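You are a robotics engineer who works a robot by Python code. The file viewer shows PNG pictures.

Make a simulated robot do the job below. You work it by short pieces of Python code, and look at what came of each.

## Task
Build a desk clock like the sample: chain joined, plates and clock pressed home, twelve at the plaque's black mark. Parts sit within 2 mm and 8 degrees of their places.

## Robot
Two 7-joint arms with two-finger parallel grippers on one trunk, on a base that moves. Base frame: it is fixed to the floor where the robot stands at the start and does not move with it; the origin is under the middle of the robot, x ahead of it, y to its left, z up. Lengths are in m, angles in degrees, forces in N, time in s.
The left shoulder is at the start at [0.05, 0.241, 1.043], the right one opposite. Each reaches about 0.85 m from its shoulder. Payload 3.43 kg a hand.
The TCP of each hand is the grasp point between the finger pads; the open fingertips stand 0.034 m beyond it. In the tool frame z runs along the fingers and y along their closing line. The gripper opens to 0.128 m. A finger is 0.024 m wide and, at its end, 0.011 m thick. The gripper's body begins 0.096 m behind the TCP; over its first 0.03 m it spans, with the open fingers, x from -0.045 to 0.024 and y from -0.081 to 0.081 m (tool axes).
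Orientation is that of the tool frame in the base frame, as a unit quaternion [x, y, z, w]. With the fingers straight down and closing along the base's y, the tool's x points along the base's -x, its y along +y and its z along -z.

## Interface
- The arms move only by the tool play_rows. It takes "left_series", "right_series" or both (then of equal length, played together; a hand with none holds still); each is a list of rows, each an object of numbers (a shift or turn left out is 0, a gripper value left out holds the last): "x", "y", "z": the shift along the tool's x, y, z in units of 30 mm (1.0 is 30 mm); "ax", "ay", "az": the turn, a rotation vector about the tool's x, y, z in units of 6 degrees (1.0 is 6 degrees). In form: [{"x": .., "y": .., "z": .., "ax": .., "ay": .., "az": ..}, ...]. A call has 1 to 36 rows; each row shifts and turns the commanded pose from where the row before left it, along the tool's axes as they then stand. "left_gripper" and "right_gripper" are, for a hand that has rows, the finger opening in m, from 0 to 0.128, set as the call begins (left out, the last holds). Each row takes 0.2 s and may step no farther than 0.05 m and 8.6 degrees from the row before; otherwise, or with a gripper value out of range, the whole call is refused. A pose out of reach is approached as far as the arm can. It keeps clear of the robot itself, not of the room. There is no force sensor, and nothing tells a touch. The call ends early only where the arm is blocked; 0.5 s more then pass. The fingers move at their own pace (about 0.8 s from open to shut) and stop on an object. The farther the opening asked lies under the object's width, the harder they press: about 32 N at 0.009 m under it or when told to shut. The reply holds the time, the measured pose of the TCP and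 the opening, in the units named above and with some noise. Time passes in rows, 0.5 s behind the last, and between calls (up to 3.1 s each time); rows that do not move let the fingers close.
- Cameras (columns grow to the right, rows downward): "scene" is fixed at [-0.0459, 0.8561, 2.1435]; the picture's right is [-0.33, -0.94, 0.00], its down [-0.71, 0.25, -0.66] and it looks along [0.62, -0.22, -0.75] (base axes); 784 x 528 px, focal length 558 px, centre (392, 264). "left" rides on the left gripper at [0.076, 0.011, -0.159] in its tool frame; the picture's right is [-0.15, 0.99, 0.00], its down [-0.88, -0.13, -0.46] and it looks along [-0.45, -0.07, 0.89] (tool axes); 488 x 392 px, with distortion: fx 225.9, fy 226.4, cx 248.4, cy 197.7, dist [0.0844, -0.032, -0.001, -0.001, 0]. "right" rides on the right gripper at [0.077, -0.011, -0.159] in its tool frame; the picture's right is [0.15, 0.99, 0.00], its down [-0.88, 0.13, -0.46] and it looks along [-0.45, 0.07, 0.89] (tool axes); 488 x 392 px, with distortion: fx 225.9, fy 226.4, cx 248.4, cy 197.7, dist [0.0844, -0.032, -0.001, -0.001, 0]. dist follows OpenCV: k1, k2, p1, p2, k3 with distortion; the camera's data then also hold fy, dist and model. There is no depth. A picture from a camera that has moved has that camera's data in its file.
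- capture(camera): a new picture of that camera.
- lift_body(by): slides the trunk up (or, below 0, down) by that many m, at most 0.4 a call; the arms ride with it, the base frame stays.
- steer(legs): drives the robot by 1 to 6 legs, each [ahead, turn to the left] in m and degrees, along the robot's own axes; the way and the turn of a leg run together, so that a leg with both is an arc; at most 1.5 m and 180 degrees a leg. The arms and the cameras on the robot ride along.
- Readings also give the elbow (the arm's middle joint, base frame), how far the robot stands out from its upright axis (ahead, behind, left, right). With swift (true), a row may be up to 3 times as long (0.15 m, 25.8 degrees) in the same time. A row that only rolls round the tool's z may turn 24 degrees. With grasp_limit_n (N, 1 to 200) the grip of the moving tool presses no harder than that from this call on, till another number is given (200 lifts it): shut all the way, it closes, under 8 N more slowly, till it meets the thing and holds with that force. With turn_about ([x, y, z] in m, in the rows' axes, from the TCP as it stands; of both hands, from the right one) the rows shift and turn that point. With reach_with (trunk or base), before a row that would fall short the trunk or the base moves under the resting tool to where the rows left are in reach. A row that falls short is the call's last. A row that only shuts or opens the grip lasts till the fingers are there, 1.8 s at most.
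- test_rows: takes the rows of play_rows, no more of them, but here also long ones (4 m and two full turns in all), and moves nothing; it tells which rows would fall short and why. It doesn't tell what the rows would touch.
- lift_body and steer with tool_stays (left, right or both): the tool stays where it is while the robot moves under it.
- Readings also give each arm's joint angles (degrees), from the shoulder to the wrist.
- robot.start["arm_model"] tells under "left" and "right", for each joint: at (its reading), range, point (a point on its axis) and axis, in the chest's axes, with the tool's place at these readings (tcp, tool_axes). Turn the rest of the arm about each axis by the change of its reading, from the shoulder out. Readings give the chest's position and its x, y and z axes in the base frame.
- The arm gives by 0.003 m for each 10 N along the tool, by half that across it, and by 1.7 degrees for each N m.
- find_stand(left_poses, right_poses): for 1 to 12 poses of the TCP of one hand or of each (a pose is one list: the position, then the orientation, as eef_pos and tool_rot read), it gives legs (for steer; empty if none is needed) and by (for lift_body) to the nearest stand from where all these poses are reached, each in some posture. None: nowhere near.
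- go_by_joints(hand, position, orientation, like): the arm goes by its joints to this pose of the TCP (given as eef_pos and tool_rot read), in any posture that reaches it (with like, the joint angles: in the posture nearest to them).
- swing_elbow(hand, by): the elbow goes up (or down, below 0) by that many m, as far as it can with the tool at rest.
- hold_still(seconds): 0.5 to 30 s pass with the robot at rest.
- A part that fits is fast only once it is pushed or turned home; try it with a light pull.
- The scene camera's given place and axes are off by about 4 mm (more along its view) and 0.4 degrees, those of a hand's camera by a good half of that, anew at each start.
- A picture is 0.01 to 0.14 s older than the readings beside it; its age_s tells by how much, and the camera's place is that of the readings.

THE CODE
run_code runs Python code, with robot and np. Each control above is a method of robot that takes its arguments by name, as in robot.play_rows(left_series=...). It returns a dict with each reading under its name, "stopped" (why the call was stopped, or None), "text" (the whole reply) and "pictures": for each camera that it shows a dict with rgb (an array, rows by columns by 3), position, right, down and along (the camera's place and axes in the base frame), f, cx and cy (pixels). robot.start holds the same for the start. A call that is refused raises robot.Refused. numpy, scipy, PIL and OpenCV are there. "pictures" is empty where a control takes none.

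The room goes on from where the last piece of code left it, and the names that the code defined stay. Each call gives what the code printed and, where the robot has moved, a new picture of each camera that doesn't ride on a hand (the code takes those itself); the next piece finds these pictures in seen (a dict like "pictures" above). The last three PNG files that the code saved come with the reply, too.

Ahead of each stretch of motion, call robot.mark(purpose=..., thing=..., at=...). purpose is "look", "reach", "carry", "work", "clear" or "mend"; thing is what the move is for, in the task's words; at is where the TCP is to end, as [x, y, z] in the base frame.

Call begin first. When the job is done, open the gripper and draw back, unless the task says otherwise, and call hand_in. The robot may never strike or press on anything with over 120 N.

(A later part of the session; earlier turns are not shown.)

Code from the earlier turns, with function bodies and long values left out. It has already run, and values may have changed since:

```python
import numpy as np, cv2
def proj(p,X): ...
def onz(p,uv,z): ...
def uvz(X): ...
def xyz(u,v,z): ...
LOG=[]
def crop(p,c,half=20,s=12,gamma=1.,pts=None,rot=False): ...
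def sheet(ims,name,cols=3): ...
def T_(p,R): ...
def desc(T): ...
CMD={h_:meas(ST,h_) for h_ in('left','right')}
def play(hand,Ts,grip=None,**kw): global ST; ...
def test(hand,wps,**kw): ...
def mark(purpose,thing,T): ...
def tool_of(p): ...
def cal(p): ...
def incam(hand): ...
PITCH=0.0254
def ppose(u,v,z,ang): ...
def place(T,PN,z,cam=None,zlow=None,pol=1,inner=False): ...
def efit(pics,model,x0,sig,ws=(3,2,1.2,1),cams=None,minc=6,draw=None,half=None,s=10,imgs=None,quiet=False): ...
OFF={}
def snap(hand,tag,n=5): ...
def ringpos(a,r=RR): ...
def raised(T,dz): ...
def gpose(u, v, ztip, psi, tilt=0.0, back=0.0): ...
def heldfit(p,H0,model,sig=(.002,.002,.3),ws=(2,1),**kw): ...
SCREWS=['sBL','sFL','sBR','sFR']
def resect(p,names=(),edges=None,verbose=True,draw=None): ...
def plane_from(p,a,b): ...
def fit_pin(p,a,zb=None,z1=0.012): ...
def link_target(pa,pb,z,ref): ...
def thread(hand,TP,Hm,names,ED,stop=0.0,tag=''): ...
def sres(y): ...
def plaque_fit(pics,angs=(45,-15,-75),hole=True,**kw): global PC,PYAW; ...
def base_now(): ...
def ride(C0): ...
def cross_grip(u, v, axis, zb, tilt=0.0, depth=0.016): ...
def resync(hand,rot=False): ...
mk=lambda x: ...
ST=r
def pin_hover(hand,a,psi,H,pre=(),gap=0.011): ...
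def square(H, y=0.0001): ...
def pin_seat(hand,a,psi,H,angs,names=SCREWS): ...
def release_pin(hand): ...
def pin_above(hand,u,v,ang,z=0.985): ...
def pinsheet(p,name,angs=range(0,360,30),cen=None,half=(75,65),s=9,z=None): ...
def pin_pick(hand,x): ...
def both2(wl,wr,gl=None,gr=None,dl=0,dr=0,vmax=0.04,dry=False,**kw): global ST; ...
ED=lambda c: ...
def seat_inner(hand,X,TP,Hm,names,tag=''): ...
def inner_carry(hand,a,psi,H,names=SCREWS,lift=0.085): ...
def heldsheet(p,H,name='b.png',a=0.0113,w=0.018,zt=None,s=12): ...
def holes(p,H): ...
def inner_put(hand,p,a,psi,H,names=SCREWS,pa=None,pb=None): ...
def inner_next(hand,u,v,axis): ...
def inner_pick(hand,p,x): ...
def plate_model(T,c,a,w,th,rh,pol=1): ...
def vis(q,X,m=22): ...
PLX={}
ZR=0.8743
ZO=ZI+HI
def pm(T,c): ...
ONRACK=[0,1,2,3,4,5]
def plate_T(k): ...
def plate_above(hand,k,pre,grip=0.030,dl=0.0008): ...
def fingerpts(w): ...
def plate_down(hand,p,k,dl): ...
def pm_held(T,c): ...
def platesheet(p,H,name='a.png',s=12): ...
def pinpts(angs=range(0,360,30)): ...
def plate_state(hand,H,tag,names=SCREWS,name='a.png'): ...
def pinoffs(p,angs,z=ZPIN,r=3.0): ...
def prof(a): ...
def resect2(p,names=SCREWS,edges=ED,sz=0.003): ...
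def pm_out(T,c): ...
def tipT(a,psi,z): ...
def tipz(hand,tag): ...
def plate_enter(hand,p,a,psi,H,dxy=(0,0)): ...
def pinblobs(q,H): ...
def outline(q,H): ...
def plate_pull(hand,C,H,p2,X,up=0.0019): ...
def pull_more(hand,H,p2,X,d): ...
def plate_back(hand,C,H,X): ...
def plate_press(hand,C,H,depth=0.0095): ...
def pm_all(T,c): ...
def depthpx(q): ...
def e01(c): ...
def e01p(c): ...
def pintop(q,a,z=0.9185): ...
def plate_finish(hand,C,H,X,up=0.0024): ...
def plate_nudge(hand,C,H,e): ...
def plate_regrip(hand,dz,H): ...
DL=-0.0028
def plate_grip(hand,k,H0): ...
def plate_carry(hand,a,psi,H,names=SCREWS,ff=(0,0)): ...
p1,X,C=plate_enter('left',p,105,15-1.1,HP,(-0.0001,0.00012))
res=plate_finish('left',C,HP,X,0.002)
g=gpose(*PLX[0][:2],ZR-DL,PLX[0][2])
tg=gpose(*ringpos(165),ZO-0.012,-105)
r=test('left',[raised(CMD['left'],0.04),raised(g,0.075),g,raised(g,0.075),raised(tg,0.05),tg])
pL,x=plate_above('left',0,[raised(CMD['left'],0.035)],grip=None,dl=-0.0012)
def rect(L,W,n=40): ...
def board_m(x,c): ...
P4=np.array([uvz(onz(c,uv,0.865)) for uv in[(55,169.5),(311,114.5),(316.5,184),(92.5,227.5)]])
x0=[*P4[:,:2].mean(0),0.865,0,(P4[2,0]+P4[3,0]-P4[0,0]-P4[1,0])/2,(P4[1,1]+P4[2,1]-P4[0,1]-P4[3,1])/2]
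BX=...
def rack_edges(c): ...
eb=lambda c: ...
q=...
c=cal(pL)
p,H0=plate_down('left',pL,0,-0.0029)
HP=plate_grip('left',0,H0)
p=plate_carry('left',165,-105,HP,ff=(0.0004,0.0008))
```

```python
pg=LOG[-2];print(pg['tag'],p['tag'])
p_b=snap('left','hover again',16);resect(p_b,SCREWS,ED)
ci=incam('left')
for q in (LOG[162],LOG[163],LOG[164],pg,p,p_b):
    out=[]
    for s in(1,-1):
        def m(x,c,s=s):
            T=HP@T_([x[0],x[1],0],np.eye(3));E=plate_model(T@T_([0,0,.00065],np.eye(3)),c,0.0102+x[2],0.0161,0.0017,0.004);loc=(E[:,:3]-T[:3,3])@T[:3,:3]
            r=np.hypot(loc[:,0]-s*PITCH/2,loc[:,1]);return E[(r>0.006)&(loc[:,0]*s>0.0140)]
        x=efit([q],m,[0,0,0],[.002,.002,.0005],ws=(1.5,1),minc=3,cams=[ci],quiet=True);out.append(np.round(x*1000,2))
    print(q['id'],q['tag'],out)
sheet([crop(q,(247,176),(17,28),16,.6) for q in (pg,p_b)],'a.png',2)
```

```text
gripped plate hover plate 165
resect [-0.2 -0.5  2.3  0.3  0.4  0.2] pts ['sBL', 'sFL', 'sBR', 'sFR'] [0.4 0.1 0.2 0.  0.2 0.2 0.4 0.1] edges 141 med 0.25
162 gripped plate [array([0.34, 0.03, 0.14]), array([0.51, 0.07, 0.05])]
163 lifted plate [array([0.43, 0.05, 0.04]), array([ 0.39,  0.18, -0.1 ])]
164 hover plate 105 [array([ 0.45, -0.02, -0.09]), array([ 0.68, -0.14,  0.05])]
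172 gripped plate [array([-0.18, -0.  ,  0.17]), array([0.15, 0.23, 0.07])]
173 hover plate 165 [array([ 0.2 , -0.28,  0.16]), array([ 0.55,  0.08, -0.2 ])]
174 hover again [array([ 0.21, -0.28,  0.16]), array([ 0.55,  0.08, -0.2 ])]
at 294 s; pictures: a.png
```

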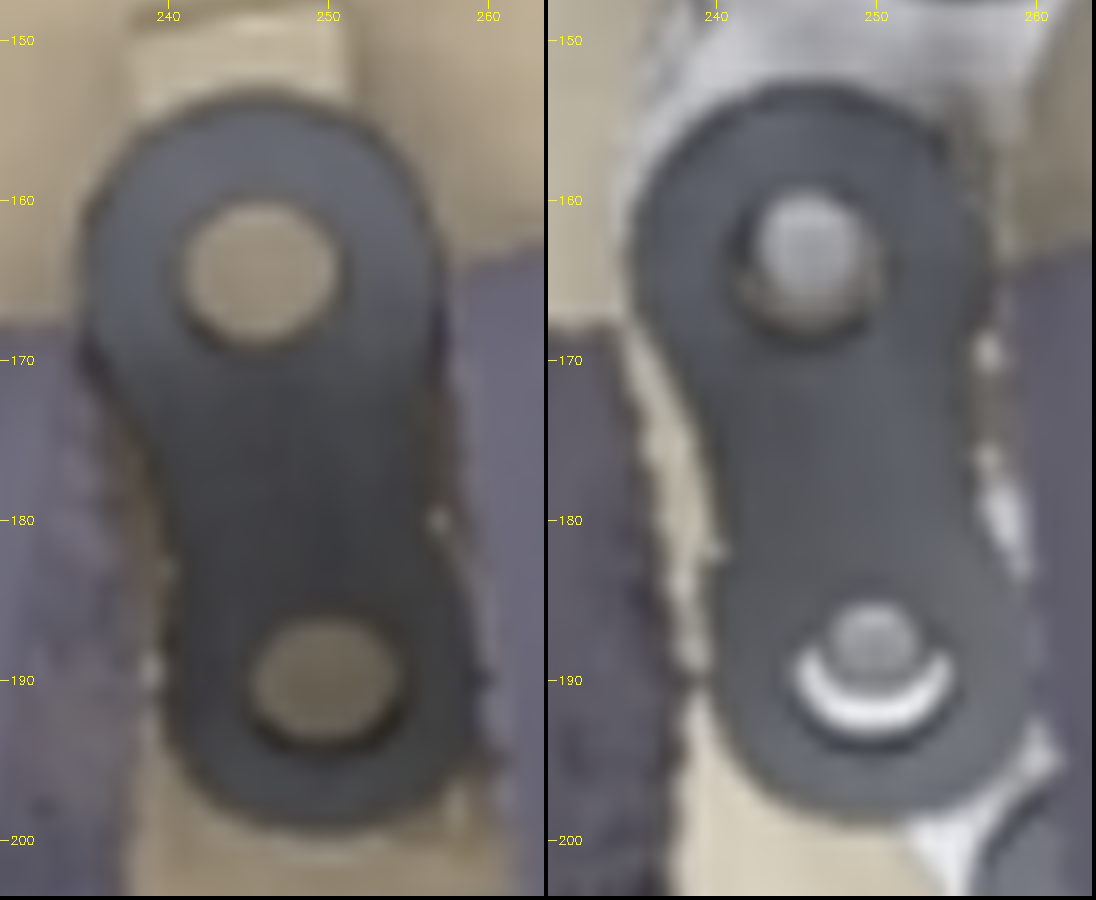

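```python
HP=T_([0,0,0.0376],np.diag([1.,-1,-1]));HP=heldfit(p_b,HP,pm_out,sig=(.002,.002,.01),minc=3);HP[1,3]=-0.0001;print(HP[:3,3])
p1,X,C=plate_enter('left',p_b,165,-105,HP,(-0.00015,0.00058));depthpx(p1)
res=plate_finish('left',C,HP,X,0.002)
```

```text
fit [ 0.0003 -0.     -0.0001] sd [0.0001 0.0001 0.01  ] n 26 med px 0.10
[ 0.0003 -0.0001  0.0376]
off [0.09 0.37 0.68] [-0.38  0.3  -0.06]
left t 295.4 meas [   0.8595    0.3026    0.9514 -104.4052   -0.1618    0.0097] | meas-cmd mm [ 0.3 -0.2 -0.9] deg [-0.04  0.28 -0.18] grip 0.0202 q [91.6, 27.2, -86.8, 124.8, 93.3, -92.5, -6.3] chest z 1.1656 stopped None
   ["left joints allow a turn about the tool's z of: [160.0, -180.0]"]
resect [ 0.7 -0.3  0.5  0.2 -0.2  0. ] pts ['sBL', 'sFL', 'sBR', 'sFR'] [ 0.4  0.1 -0.1  0.2  0.2  0.4  0.3  0.3] edges 136 med 0.18
plate at [0.8597 0.3032 0.9142] over seat 1.85 mm lag mm [ 0.37 -0.33 -1.15]
off target mm [ 0.36 -0.32]
175 plate on pins 165    tips 917.85 outline [ 1.05 -0.62] pin-hole px [-0.76  0.4  -0.45  0.49]
left t 296.6 meas [   0.8576    0.302     0.9489 -104.4905   -0.1425    0.3331] | meas-cmd mm [-1.7 -0.8 10.4] deg [-0.13  0.3   0.14] grip 0.0203 q [91.0, 27.3, -87.2, 124.9, 92.3, -92.2, -6.3] chest z 1.1657 stopped None
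   ["left joints allow a turn about the tool's z of: [160.0, -180.0]"]
resect [0.8 0.5 1.5 0.7 0.1 0.1] pts ['sBL', 'sFL', 'sBR', 'sFR'] [0.2 0.2 0.1 0.  0.2 0.3 0.4 0.4] edges 139 med 0.23
plate at [0.8597 0.303  0.9107] over seat -1.65 mm lag mm [ 0.13 -0.58  9.15]
tips 0.9143481018173608 in grip [-0.5671  0.1426]
176 plate pressed        tips 914.35 outline [ 0.79 -0.12] pin-hole px [-0.31  1.43 -0.22  1.87]
left t 298.0 meas [   0.8592    0.3031    0.9493 -104.4909    0.0761   -0.0857] | meas-cmd mm [-0.1  0.3 -0.4] deg [-0.13  0.52 -0.28] grip 0.0202 q [91.1, 27.3, -86.9, 124.9, 92.9, -92.4, -6.3] chest z 1.165 stopped None
   ["left joints allow a turn about the tool's z of: [160.0, -180.0]"]
resect [ 0.4  0.3 -0.8  0.1  0.   0. ] pts ['sBL', 'sFL', 'sBR', 'sFR'] [ 0.4  0.  -0.   0.1  0.3  0.3  0.3  0.3] edges 134 med 0.22
plate at [0.8595 0.3032 0.9117] over seat -0.65 mm lag mm [ 0.19 -0.33 -1.  ]
rise 1.00 mm; pins moved px [ 0.02 -0.05  0.01 -0.01] (loose would be -0.45 in rows); plate moved in grip mm [-0.02 -0.02]
FAST
at 298 s; pictures: scene, a.png, b.png
```

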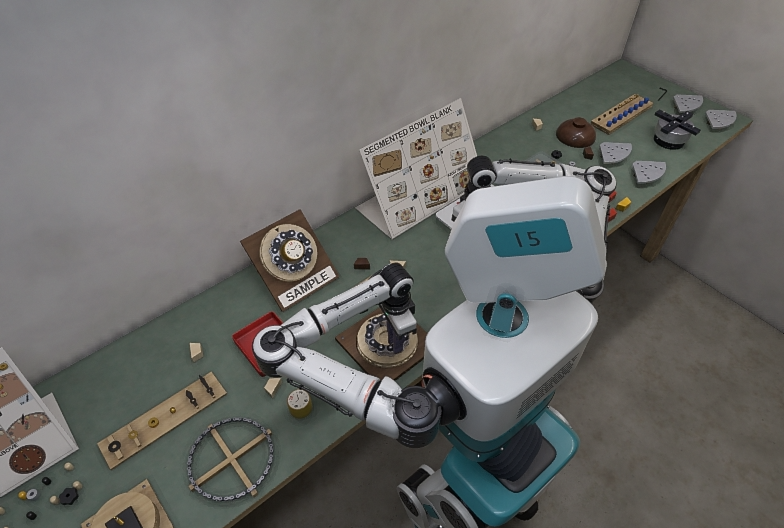

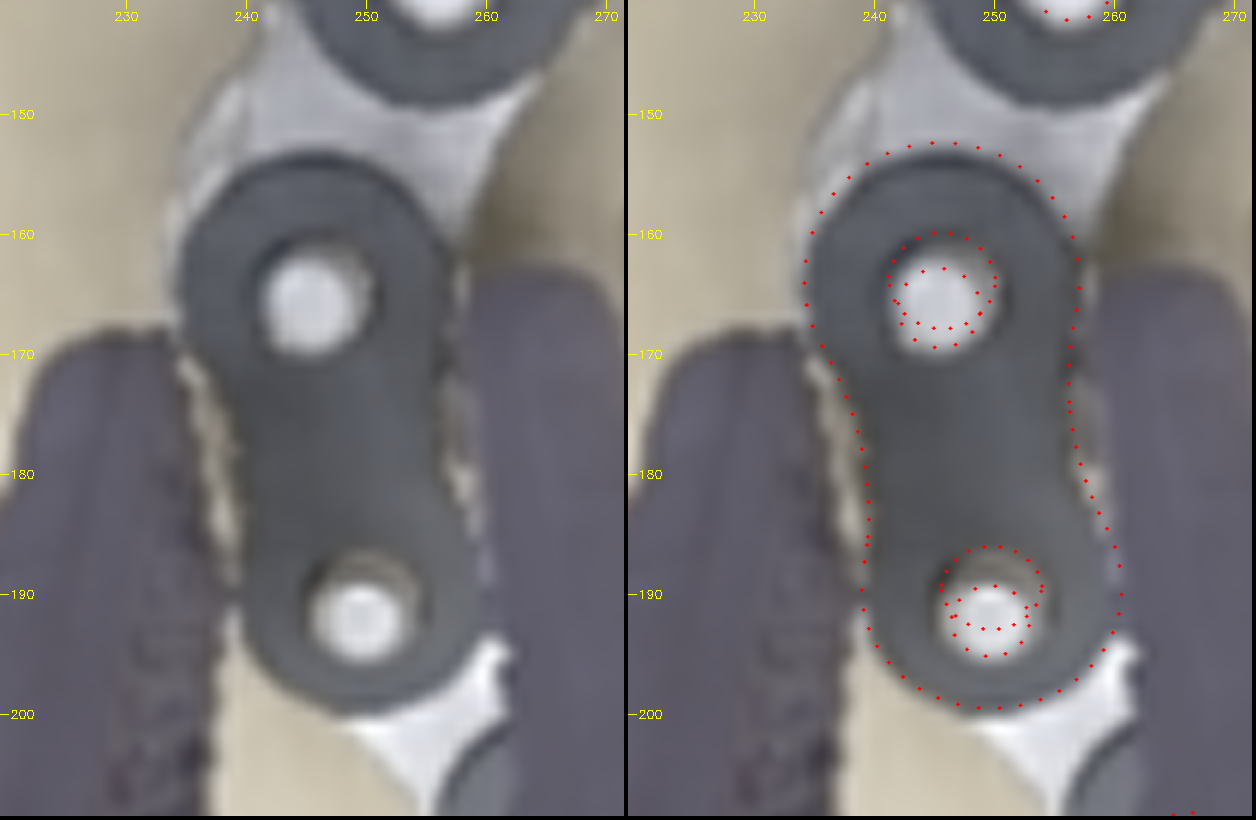

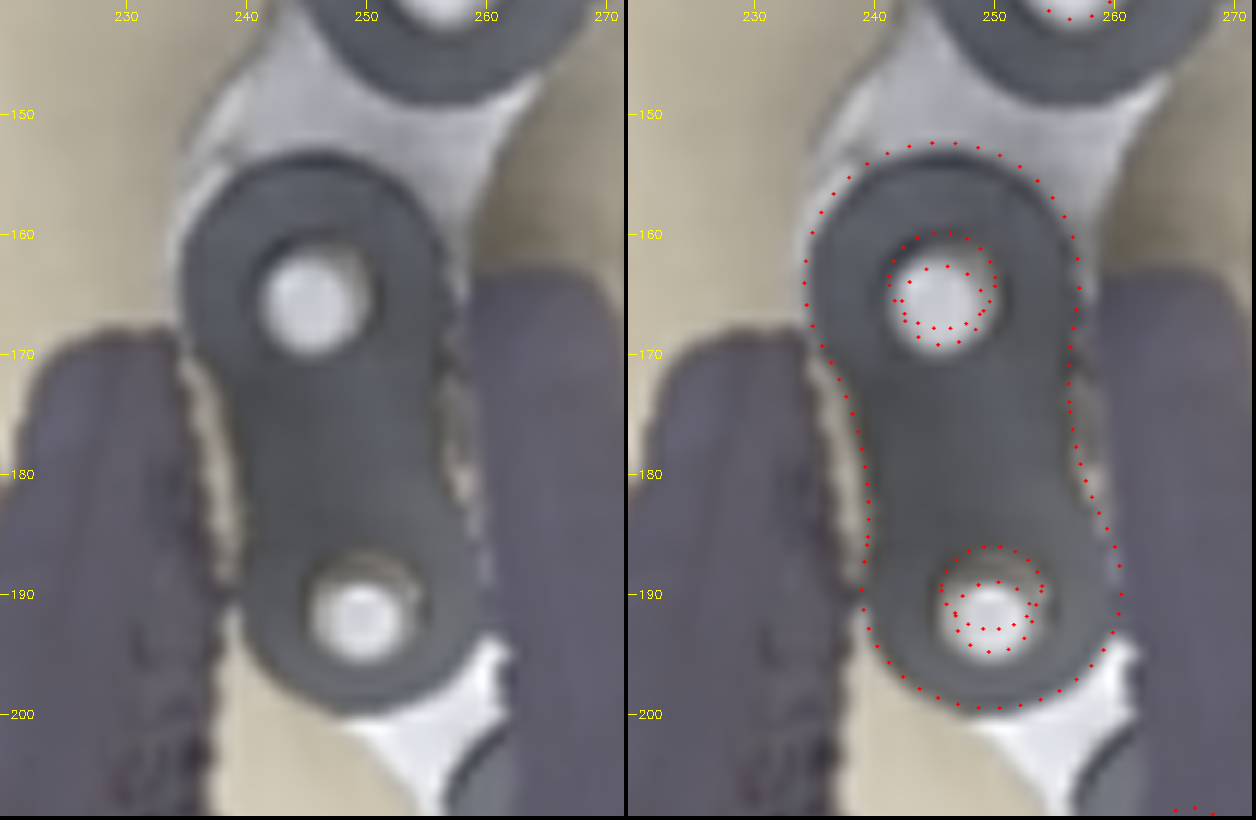

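```python
p3,X3,rise,d,o=pull_more('left',HP,res[0],res[1],0.001)
if np.nanmax(np.abs(d[:,1]))<0.2 and np.abs(o).max()<0.15:
    q=plate_back('left',C,HP,res[1])
```

```text
left t 298.8 meas [   0.86      0.3024    0.9515 -104.491     0.0857    0.0761] | meas-cmd mm [ 0.7 -0.4  0.8] deg [-0.13  0.53 -0.12] grip 0.0202 q [91.3, 27.3, -86.8, 124.9, 93.1, -92.5, -6.2] chest z 1.1652 stopped None
   ["left joints allow a turn about the tool's z of: [160.0, -180.0]"]
resect [ 0.9 -0.3 -0.2  0.2 -0.3  0.1] pts ['sBL', 'sFL', 'sBR', 'sFR'] [ 0.5  0.1 -0.1  0.1  0.2  0.5  0.2  0.3] edges 133 med 0.18
plate at [0.8597 0.3032 0.9136] over seat 1.15 mm lag mm [ 0.26 -0.23 -0.2 ]
rise 2.80 mm; pins moved px [-0.13 -1.   -0.14 -1.4 ] (loose would be -1.26 in rows); plate moved in grip mm [-0.03  0.01]
at 299 s; pictures: scene, b.png
```

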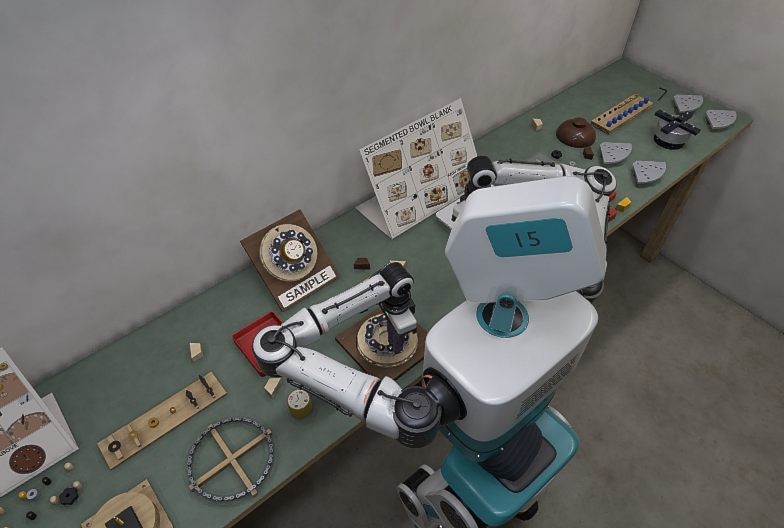

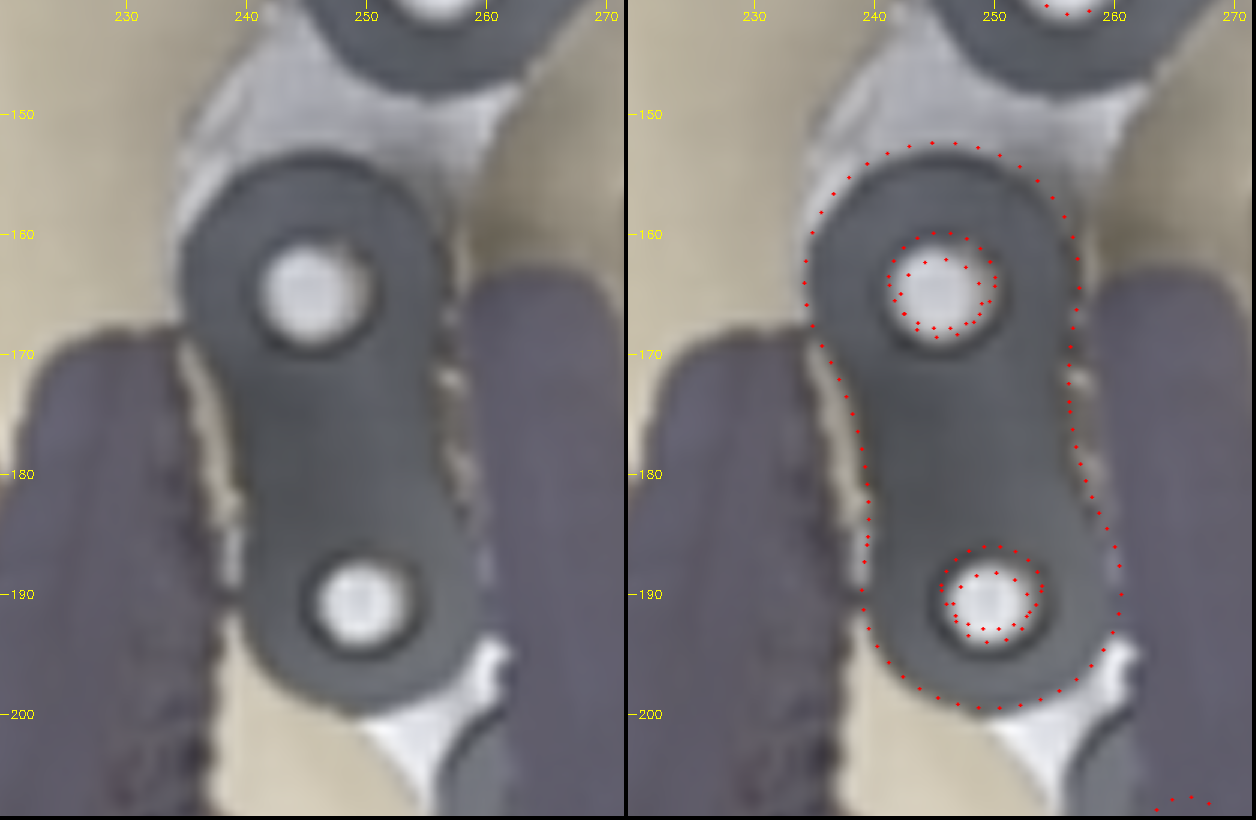

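```python
mark('mend','plate',CMD['left'])
C0=CMD['left'].copy()
play('left',[raised(C0,d) for d in (0.003,0.007,0.009,0.009,0.007,0.005,0.003,0.0012,0.0002)])
HP[2,3]=0.03665;HP=heldfit(p3,HP,pm_out,sig=(.002,.002,.01),minc=3)
p4,X4=plate_state('left',HP,'plate re-entered');depthpx(p4)
```

```text
left t 300.9 meas [   0.8587    0.3024    0.9529 -104.4909   -0.0761    0.0857] | meas-cmd mm [-0.6 -0.4  2. ] deg [-0.13  0.37 -0.11] grip 0.0202 q [91.4, 27.1, -86.5, 124.8, 93.3, -92.8, -6.2] chest z 1.1653 stopped None
   ["left joints allow a turn about the tool's z of: [160.0, -180.0]"]
fit [-0.0003  0.     -0.0001] sd [0.0001 0.0001 0.01  ] n 26 med px 0.07
resect [ 0.3 -0.4  1.1  0.5  0.5 -0.3] pts ['sBL', 'sFL', 'sBR', 'sFR'] [ 0.1 -0.1  0.   0.1  0.3  0.3  0.5  0.2] edges 139 med 0.22
plate at [0.8595 0.3025 0.9166] over seat 4.23 mm lag mm [ 0.17 -0.77  1.73]
179 plate re-entered     tips 919.28 outline [ 0.8  -0.12] pin-hole px [-0.62 -0.38 -0.45 -0.17]
at 301 s; pictures: scene, a.png
```

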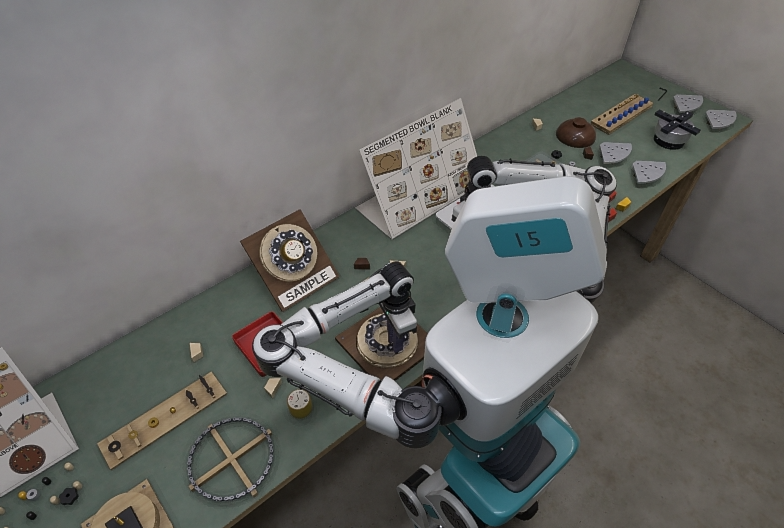

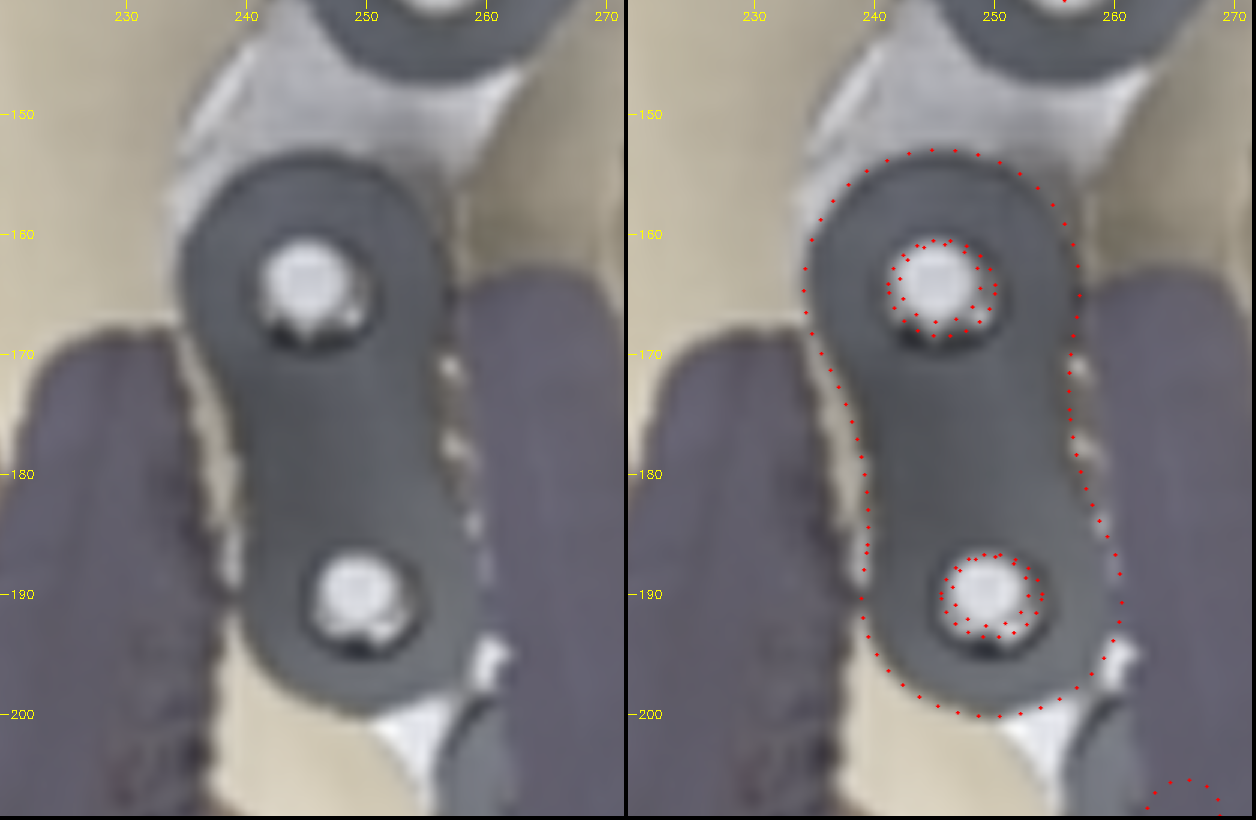

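```python
p,X=plate_state('left',HP,'plate 6 before nudge');depthpx(p)
print(desc(CMD['left']),desc(C),desc(C0),HP[:3,3],ST['left_grip_width'])
print(ringpos(165), OFF['left'])
print((CMD['left'][2,3]-C[2,3])*1000)
for q in LOG[-16:]:
    try:
        if q['hand']=='left':
            print(q['id'],q['tag'],np.round(uvz((tool_of(q)@HP)[:3,3]),4),np.round(desc(q['cmd']),4))
    except Exception as e: print(e)
```

```text
resect [ 0.3 -0.4  1.1  0.5  0.4 -0.3] pts ['sBL', 'sFL', 'sBR', 'sFR'] [ 0.1 -0.1  0.   0.1  0.3  0.3  0.5  0.2] edges 139 med 0.22
plate at [0.8595 0.3026 0.9166] over seat 4.22 mm lag mm [ 0.17 -0.74  1.72]
180 plate 6 before nudge tips 919.27 outline [ 0.81 -0.11] pin-hole px [-0.61 -0.39 -0.45 -0.18]
[   0.8593    0.3028    0.9509 -104.3605   -0.4449    0.1936] [   0.8593    0.3028    0.9493 -104.3605   -0.4449    0.1936] [   0.8593    0.3028    0.9507 -104.3605   -0.4449    0.1936] [ 0.     -0.0001  0.0367] 0.0202
[0.8595 0.3029] (array([-0.    ,  0.0004,  0.0007]), array([-0.0081,  0.0024, -0.001 ]))
1.549243668815814
165 plate on pins 105 [0.8936 0.3369 0.9169] [ 0.8939  0.3373  0.9534 14.7354  0.1717  0.1338]
166 plate pressed [0.8932 0.3365 0.9123] [ 0.8939  0.3373  0.9396 14.7354  0.1717  0.1338]
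167 plate pulled [0.893  0.3369 0.9142] [ 0.8939  0.3373  0.9517 14.7354  0.1717  0.1338]
168 plate set back [0.8931 0.3369 0.9124] [ 0.8939  0.3373  0.9486 14.7354  0.1717  0.1338]
169 plate done [0.8931 0.3369 0.9125] [ 0.8939  0.3373  0.9486 14.7354  0.1717  0.1338]
170 over plate 0 [1.0806 0.3909 0.8865] [ 1.0815  0.3911  0.9235 -0.068  -0.      0.    ]
171 around plate 0 [1.0815 0.3904 0.8747] [ 1.0821  0.3911  0.9116 -0.2705  0.3177  0.1285]
172 gripped plate [1.0834 0.3896 0.8743] [ 1.0821  0.3911  0.9116 -0.2705  0.3177  0.1285]
173 hover plate 165 [0.8598 0.3039 0.9231] [   0.86      0.3037    0.9591 -104.4196   -0.        0.    ]
174 hover again [0.8598 0.3039 0.9231] [   0.86      0.3037    0.9591 -104.4196   -0.        0.    ]
175 plate on pins 165 [0.8596 0.3029 0.9152] [   0.8593    0.3028    0.9523 -104.3605   -0.4449    0.1936]
176 plate pressed [0.8596 0.3027 0.9117] [   0.8593    0.3028    0.9385 -104.3605   -0.4449    0.1936]
177 plate pulled [0.8594 0.3029 0.9127] [   0.8593    0.3028    0.9497 -104.3605   -0.4449    0.1936]
178 plate pulled [0.8596 0.303  0.9145] [   0.8593    0.3028    0.9507 -104.3605   -0.4449    0.1936]
179 plate re-entered [0.8595 0.3025 0.9166] [   0.8593    0.3028    0.9509 -104.3605   -0.4449    0.1936]
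180 plate 6 before nudge [0.8595 0.3026 0.9166] [   0.8593    0.3028    0.9509 -104.3605   -0.4449    0.1936]
at 301 s; pictures: a.png
```

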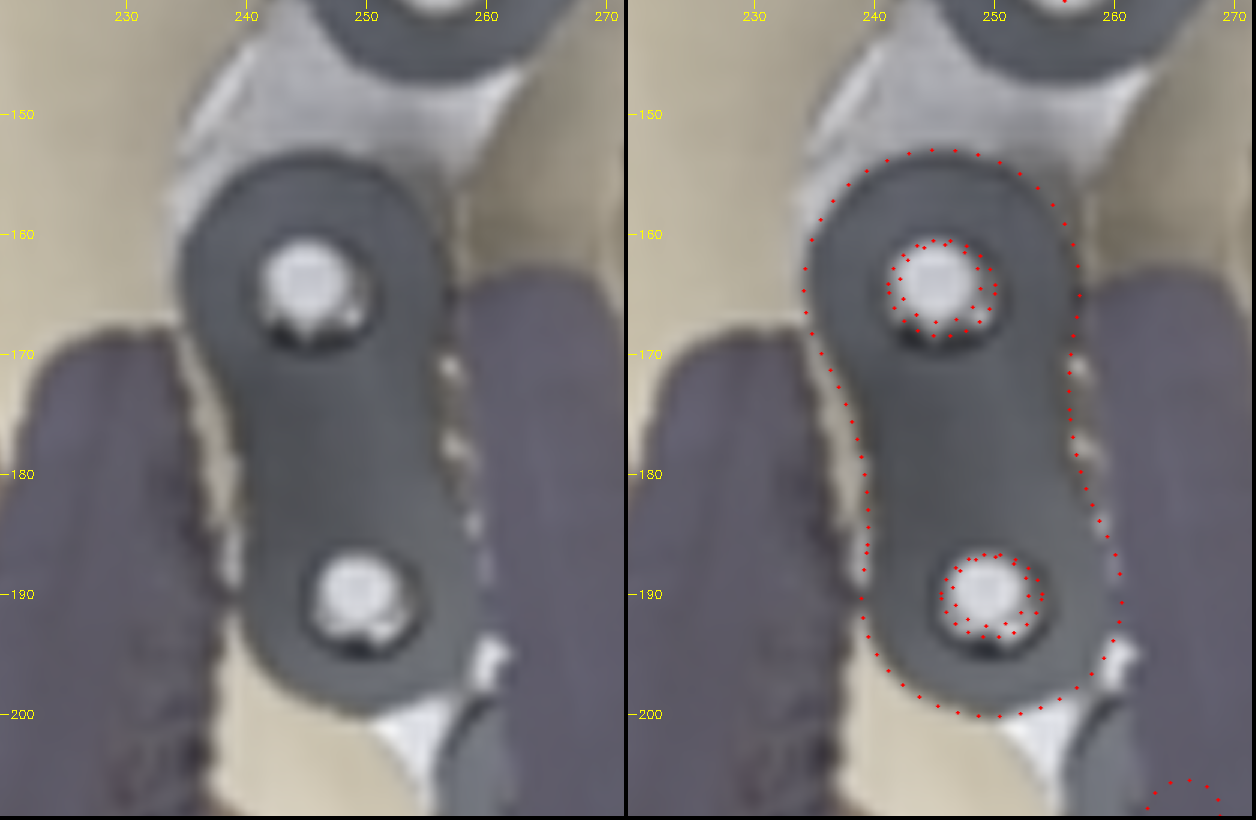

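```python
for i in [165,166,167,175,176,177,178,179,180]:
    depthpx(LOG[i])
ims=[crop(LOG[i],(246,175),(22,30),7,.6) for i in [175,176,177,178,179,166]]
sheet(ims,'a.png',3)
```

```text
165 plate on pins 105    tips 919.54 outline [ 1.09 -0.4 ] pin-hole px [-0.08 -0.5   0.15 -0.17]
166 plate pressed        tips 914.95 outline [ 1.07 -0.33] pin-hole px [-0.44  0.86 -0.16  1.5 ]
167 plate pulled         tips 916.87 outline [ 1.14 -0.38] pin-hole px [-0.42  0.95 -0.16  1.57]
175 plate on pins 165    tips 917.85 outline [ 1.05 -0.62] pin-hole px [-0.76  0.4  -0.45  0.49]
176 plate pressed        tips 914.35 outline [ 0.79 -0.12] pin-hole px [-0.31  1.43 -0.22  1.87]
177 plate pulled         tips 915.35 outline [ 0.76 -0.16] pin-hole px [-0.35  1.35 -0.27  1.83]
178 plate pulled         tips 917.15 outline [ 0.77 -0.12] pin-hole px [-0.44  0.41 -0.36  0.45]
179 plate re-entered     tips 919.28 outline [ 0.8  -0.12] pin-hole px [-0.62 -0.38 -0.45 -0.17]
180 plate 6 before nudge tips 919.27 outline [ 0.81 -0.11] pin-hole px [-0.61 -0.39 -0.45 -0.18]
at 301 s; pictures: a.png
```

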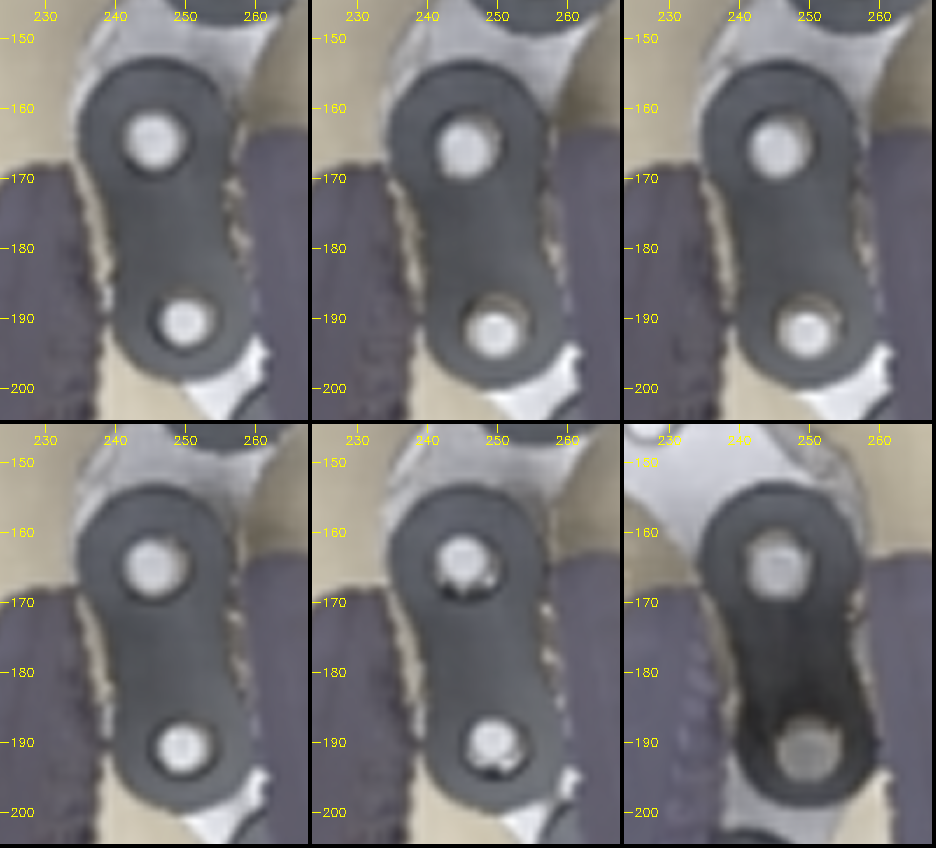

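```python
C=C.copy();C[:3,3]+=xyz(-0.0002,0.0004,0)
mark('mend','plate',raised(C,0.0015))
play('left',[raised(C,d) for d in (0.0042,0.003,0.0014)])
p1,X=plate_state('left',HP,'plate 6 nudged');depthpx(p1)
```

```text
left t 301.8 meas [   0.8581    0.3023    0.9512 -104.491     0.0857    0.0761] | meas-cmd mm [-0.9 -0.9  0.5] deg [-0.13  0.53 -0.12] grip 0.0202 q [91.2, 27.3, -86.6, 125.1, 93.0, -92.6, -6.1] chest z 1.1652 stopped None
   ["left joints allow a turn about the tool's z of: [160.0, -180.0]"]
resect [ 1.2  0.4  1.4  0.6 -0.1  0.1] pts ['sBL', 'sFL', 'sBR', 'sFR'] [0.3 0.1 0.  0.1 0.2 0.4 0.3 0.2] edges 139 med 0.26
plate at [0.8589 0.3031 0.9146] over seat 2.17 mm lag mm [-0.14 -0.58 -0.18]
181 plate 6 nudged       tips 917.22 outline [ 0.76 -0.15] pin-hole px [-0.08  0.52  0.09  0.53]
at 302 s; pictures: scene, a.png
```

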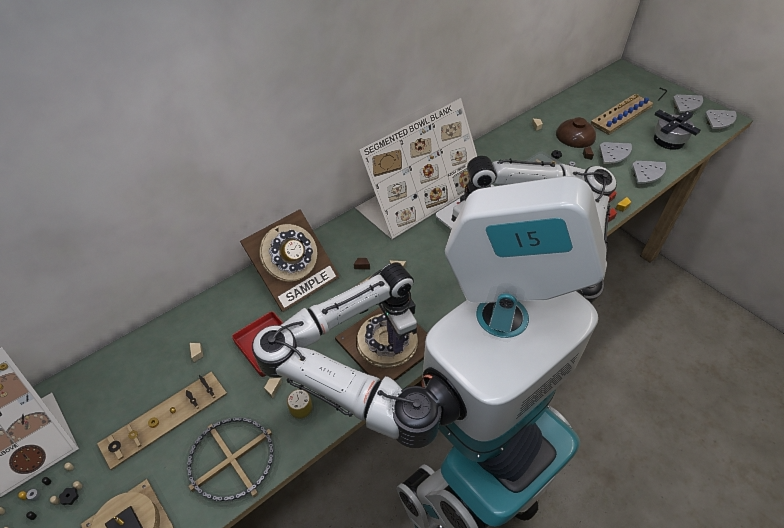

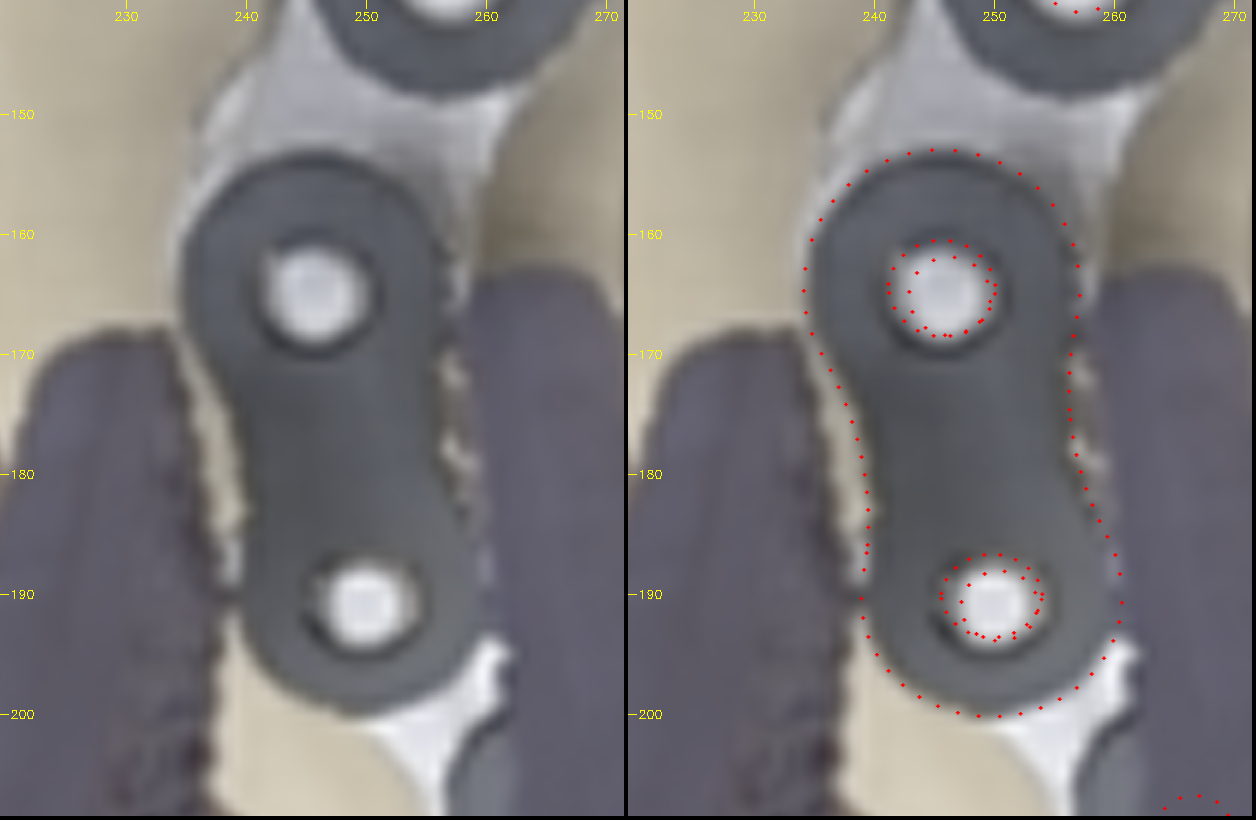

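```python
for q in LOG[120:]:
    try:
        if any(k in q['tag'] for k in ('pressed','regrip','pulled','press','straddle')): depthpx(q)
    except Exception as e: print(q['id'],q['tag'],'ERR')
```

```text
124 plate pressed        tips 914.17 outline [-0.47  0.24] pin-hole px [-0.02  1.22  0.21  1.66]
125 plate pulled         tips 914.39 outline [-0.52  0.28] pin-hole px [-0.02  1.14  0.28  1.6 ]
126 plate pulled         tips 916.20 outline [-0.5   0.27] pin-hole px [-0.05  1.15  0.27  1.64]
134 plate pressed        tips 914.05 outline [0.23 0.03] pin-hole px [-0.09  0.84 -0.49  1.05]
135 plate pulled         tips 915.91 outline [0.26 0.01] pin-hole px [ 0.03  0.26 -0.28  0.23]
137 regripped            tips 914.78 outline [0.35 0.02] pin-hole px [ 0.11  0.54 -0.1   0.62]
138 plate pressed        tips 914.08 outline [0.34 0.07] pin-hole px [ 0.09  0.79 -0.33  1.07]
139 plate pulled         tips 915.64 outline [0.33 0.01] pin-hole px [ 0.07  0.27 -0.31  0.23]
140 regripped            tips 916.03 outline [0.78 0.31] pin-hole px [0.34 0.58 0.06 0.57]
141 plate pressed        tips 914.49 outline [0.63 0.36] pin-hole px [0.51 1.05 0.23 1.21]
142 plate pulled         tips 917.48 outline [0.58 0.29] pin-hole px [0.45 0.96 0.11 1.19]
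152 plate pressed        tips 914.07 outline [0.55 0.18] pin-hole px [ 0.17  1.02 -0.06  1.38]
153 plate pulled         tips 917.02 outline [0.51 0.24] pin-hole px [ 0.3  -0.04  0.41  0.3 ]
154 regripped            tips 915.77 outline [0.82 0.2 ] pin-hole px [0.09 0.67 0.03 0.91]
155 plate pressed        tips 914.26 outline [0.82 0.19] pin-hole px [ 0.1   1.   -0.14  1.46]
156 plate pulled         tips 916.94 outline [0.8  0.22] pin-hole px [ 0.11  0.99 -0.05  1.45]
166 plate pressed        tips 914.95 outline [ 1.07 -0.33] pin-hole px [-0.44  0.86 -0.16  1.5 ]
167 plate pulled         tips 916.87 outline [ 1.14 -0.38] pin-hole px [-0.42  0.95 -0.16  1.57]
176 plate pressed        tips 914.35 outline [ 0.79 -0.12] pin-hole px [-0.31  1.43 -0.22  1.87]
177 plate pulled         tips 915.35 outline [ 0.76 -0.16] pin-hole px [-0.35  1.35 -0.27  1.83]
178 plate pulled         tips 917.15 outline [ 0.77 -0.12] pin-hole px [-0.44  0.41 -0.36  0.45]
at 302 s; pictures: none, as the robot has not moved
```

```python
HP_old=HP.copy()
HP,C=plate_regrip('left',-0.0008,HP)
print(desc(C),desc(CMD['left']))
p1,X=plate_state('left',HP,'plate 6 regripped')
```

```text
left t 302.6 meas [   0.858     0.3024    0.9512 -104.491     0.0857    0.0761] | meas-cmd mm [-1.  -0.8  1.3] deg [-0.13  0.53 -0.12] grip 0.0253 q [91.1, 27.3, -86.6, 125.1, 93.0, -92.6, -6.1] chest z 1.1652 stopped None
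   ["left joints allow a turn about the tool's z of: [160.0, -180.0]"]
left t 303.2 meas [   0.8582    0.3022    0.9509 -104.491     0.0857    0.0761] | meas-cmd mm [-0.9 -1.   1. ] deg [-0.13  0.53 -0.12] grip 0.0201 q [91.1, 27.3, -86.7, 125.1, 92.9, -92.6, -6.1] chest z 1.1652 stopped None
   ["left joints allow a turn about the tool's z of: [160.0, -180.0]"]
resect [ 1.3  0.4  1.8  0.6 -0.1  0. ] pts ['sBL', 'sFL', 'sBR', 'sFR'] [ 0.3  0.1 -0.   0.1  0.2  0.4  0.3  0.3] edges 140 med 0.24
182 regripped            tips 916.76 outline [ 1.05 -0.53] pin-hole px [-0.49  1.   -0.33  1.01]
0.0201
fit [ 0.0005 -0.     -0.0001] sd [0.0001 0.0001 0.01  ] n 26 med px 0.08
[0.0005 0.     0.0369]
[   0.8591    0.3032    0.9486 -104.3605   -0.4449    0.1936] [   0.8591    0.3032    0.9499 -104.3605   -0.4449    0.1936]
resect [ 1.3  0.4  1.8  0.6 -0.1  0.1] pts ['sBL', 'sFL', 'sBR', 'sFR'] [ 0.3  0.1 -0.   0.1  0.2  0.4  0.3  0.3] edges 140 med 0.24
plate at [0.8592 0.3034 0.9139] over seat 1.50 mm lag mm [-0.12 -0.66  0.16]
at 303 s; pictures: scene, a.png
```

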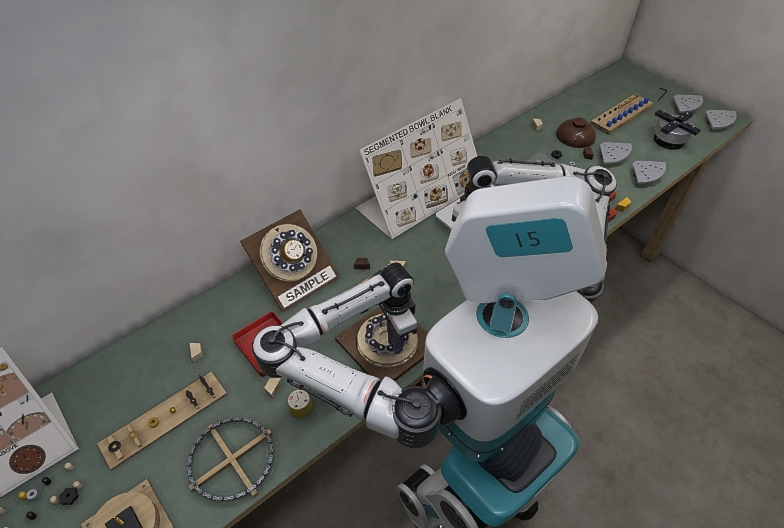

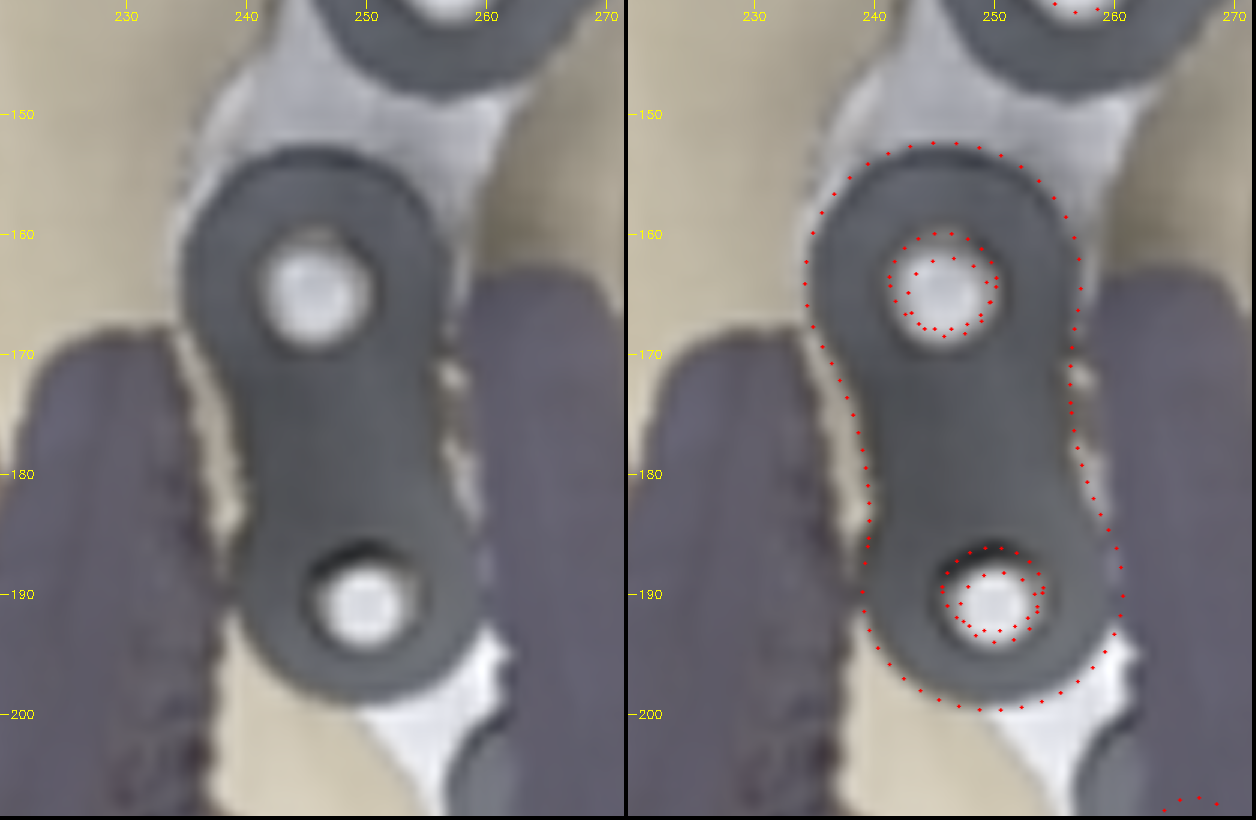

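```python
res=plate_finish('left',C,HP,X,0.0036)
```

```text
left t 304.3 meas [   0.8586    0.3018    0.9487 -104.5663   -0.219     0.4189] | meas-cmd mm [-0.5 -1.4 10.9] deg [-0.21  0.23  0.23] grip 0.0204 q [90.7, 27.3, -87.0, 125.1, 92.1, -92.4, -6.2] chest z 1.1654 stopped None
   ["left joints allow a turn about the tool's z of: [160.0, -180.0]"]
resect [ 1.  -0.3  0.6  1.   0.2 -0. ] pts ['sBL', 'sFL', 'sBR', 'sFR'] [ 0.4 -0.1 -0.2  0.   0.2  0.4  0.3  0.4] edges 130 med 0.25
plate at [0.8595 0.3031 0.9113] over seat -1.14 mm lag mm [-0.02 -0.94  9.66]
tips 0.9141193797790073 in grip [-0.393   0.2008]
184 plate pressed        tips 914.12 outline [1.07 0.12] pin-hole px [0.01 1.64 0.08 2.06]
left t 306.0 meas [   0.8583    0.3026    0.9533 -104.4052   -0.076     0.0858] | meas-cmd mm [-0.7 -0.6  2.3] deg [-0.04  0.37 -0.11] grip 0.0199 q [91.2, 27.3, -86.3, 125.0, 93.2, -92.9, -6.2] chest z 1.1657 stopped None
   ["left joints allow a turn about the tool's z of: [160.0, -180.0]"]
resect [ 0.4 -0.   1.4  0.4  0.5  0.2] pts ['sBL', 'sFL', 'sBR', 'sFR'] [0.3 0.1 0.2 0.  0.2 0.2 0.4 0.1] edges 142 med 0.22
plate at [0.8593 0.3034 0.9161] over seat 3.68 mm lag mm [-0.   -0.68  1.22]
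rise 4.82 mm; pins moved px [ 0.1  -1.37  0.03 -1.9 ] (loose would be -2.17 in rows); plate moved in grip mm [-0.03 -0.04]
LOOSE?
at 306 s; pictures: scene, a.png, b.png
```

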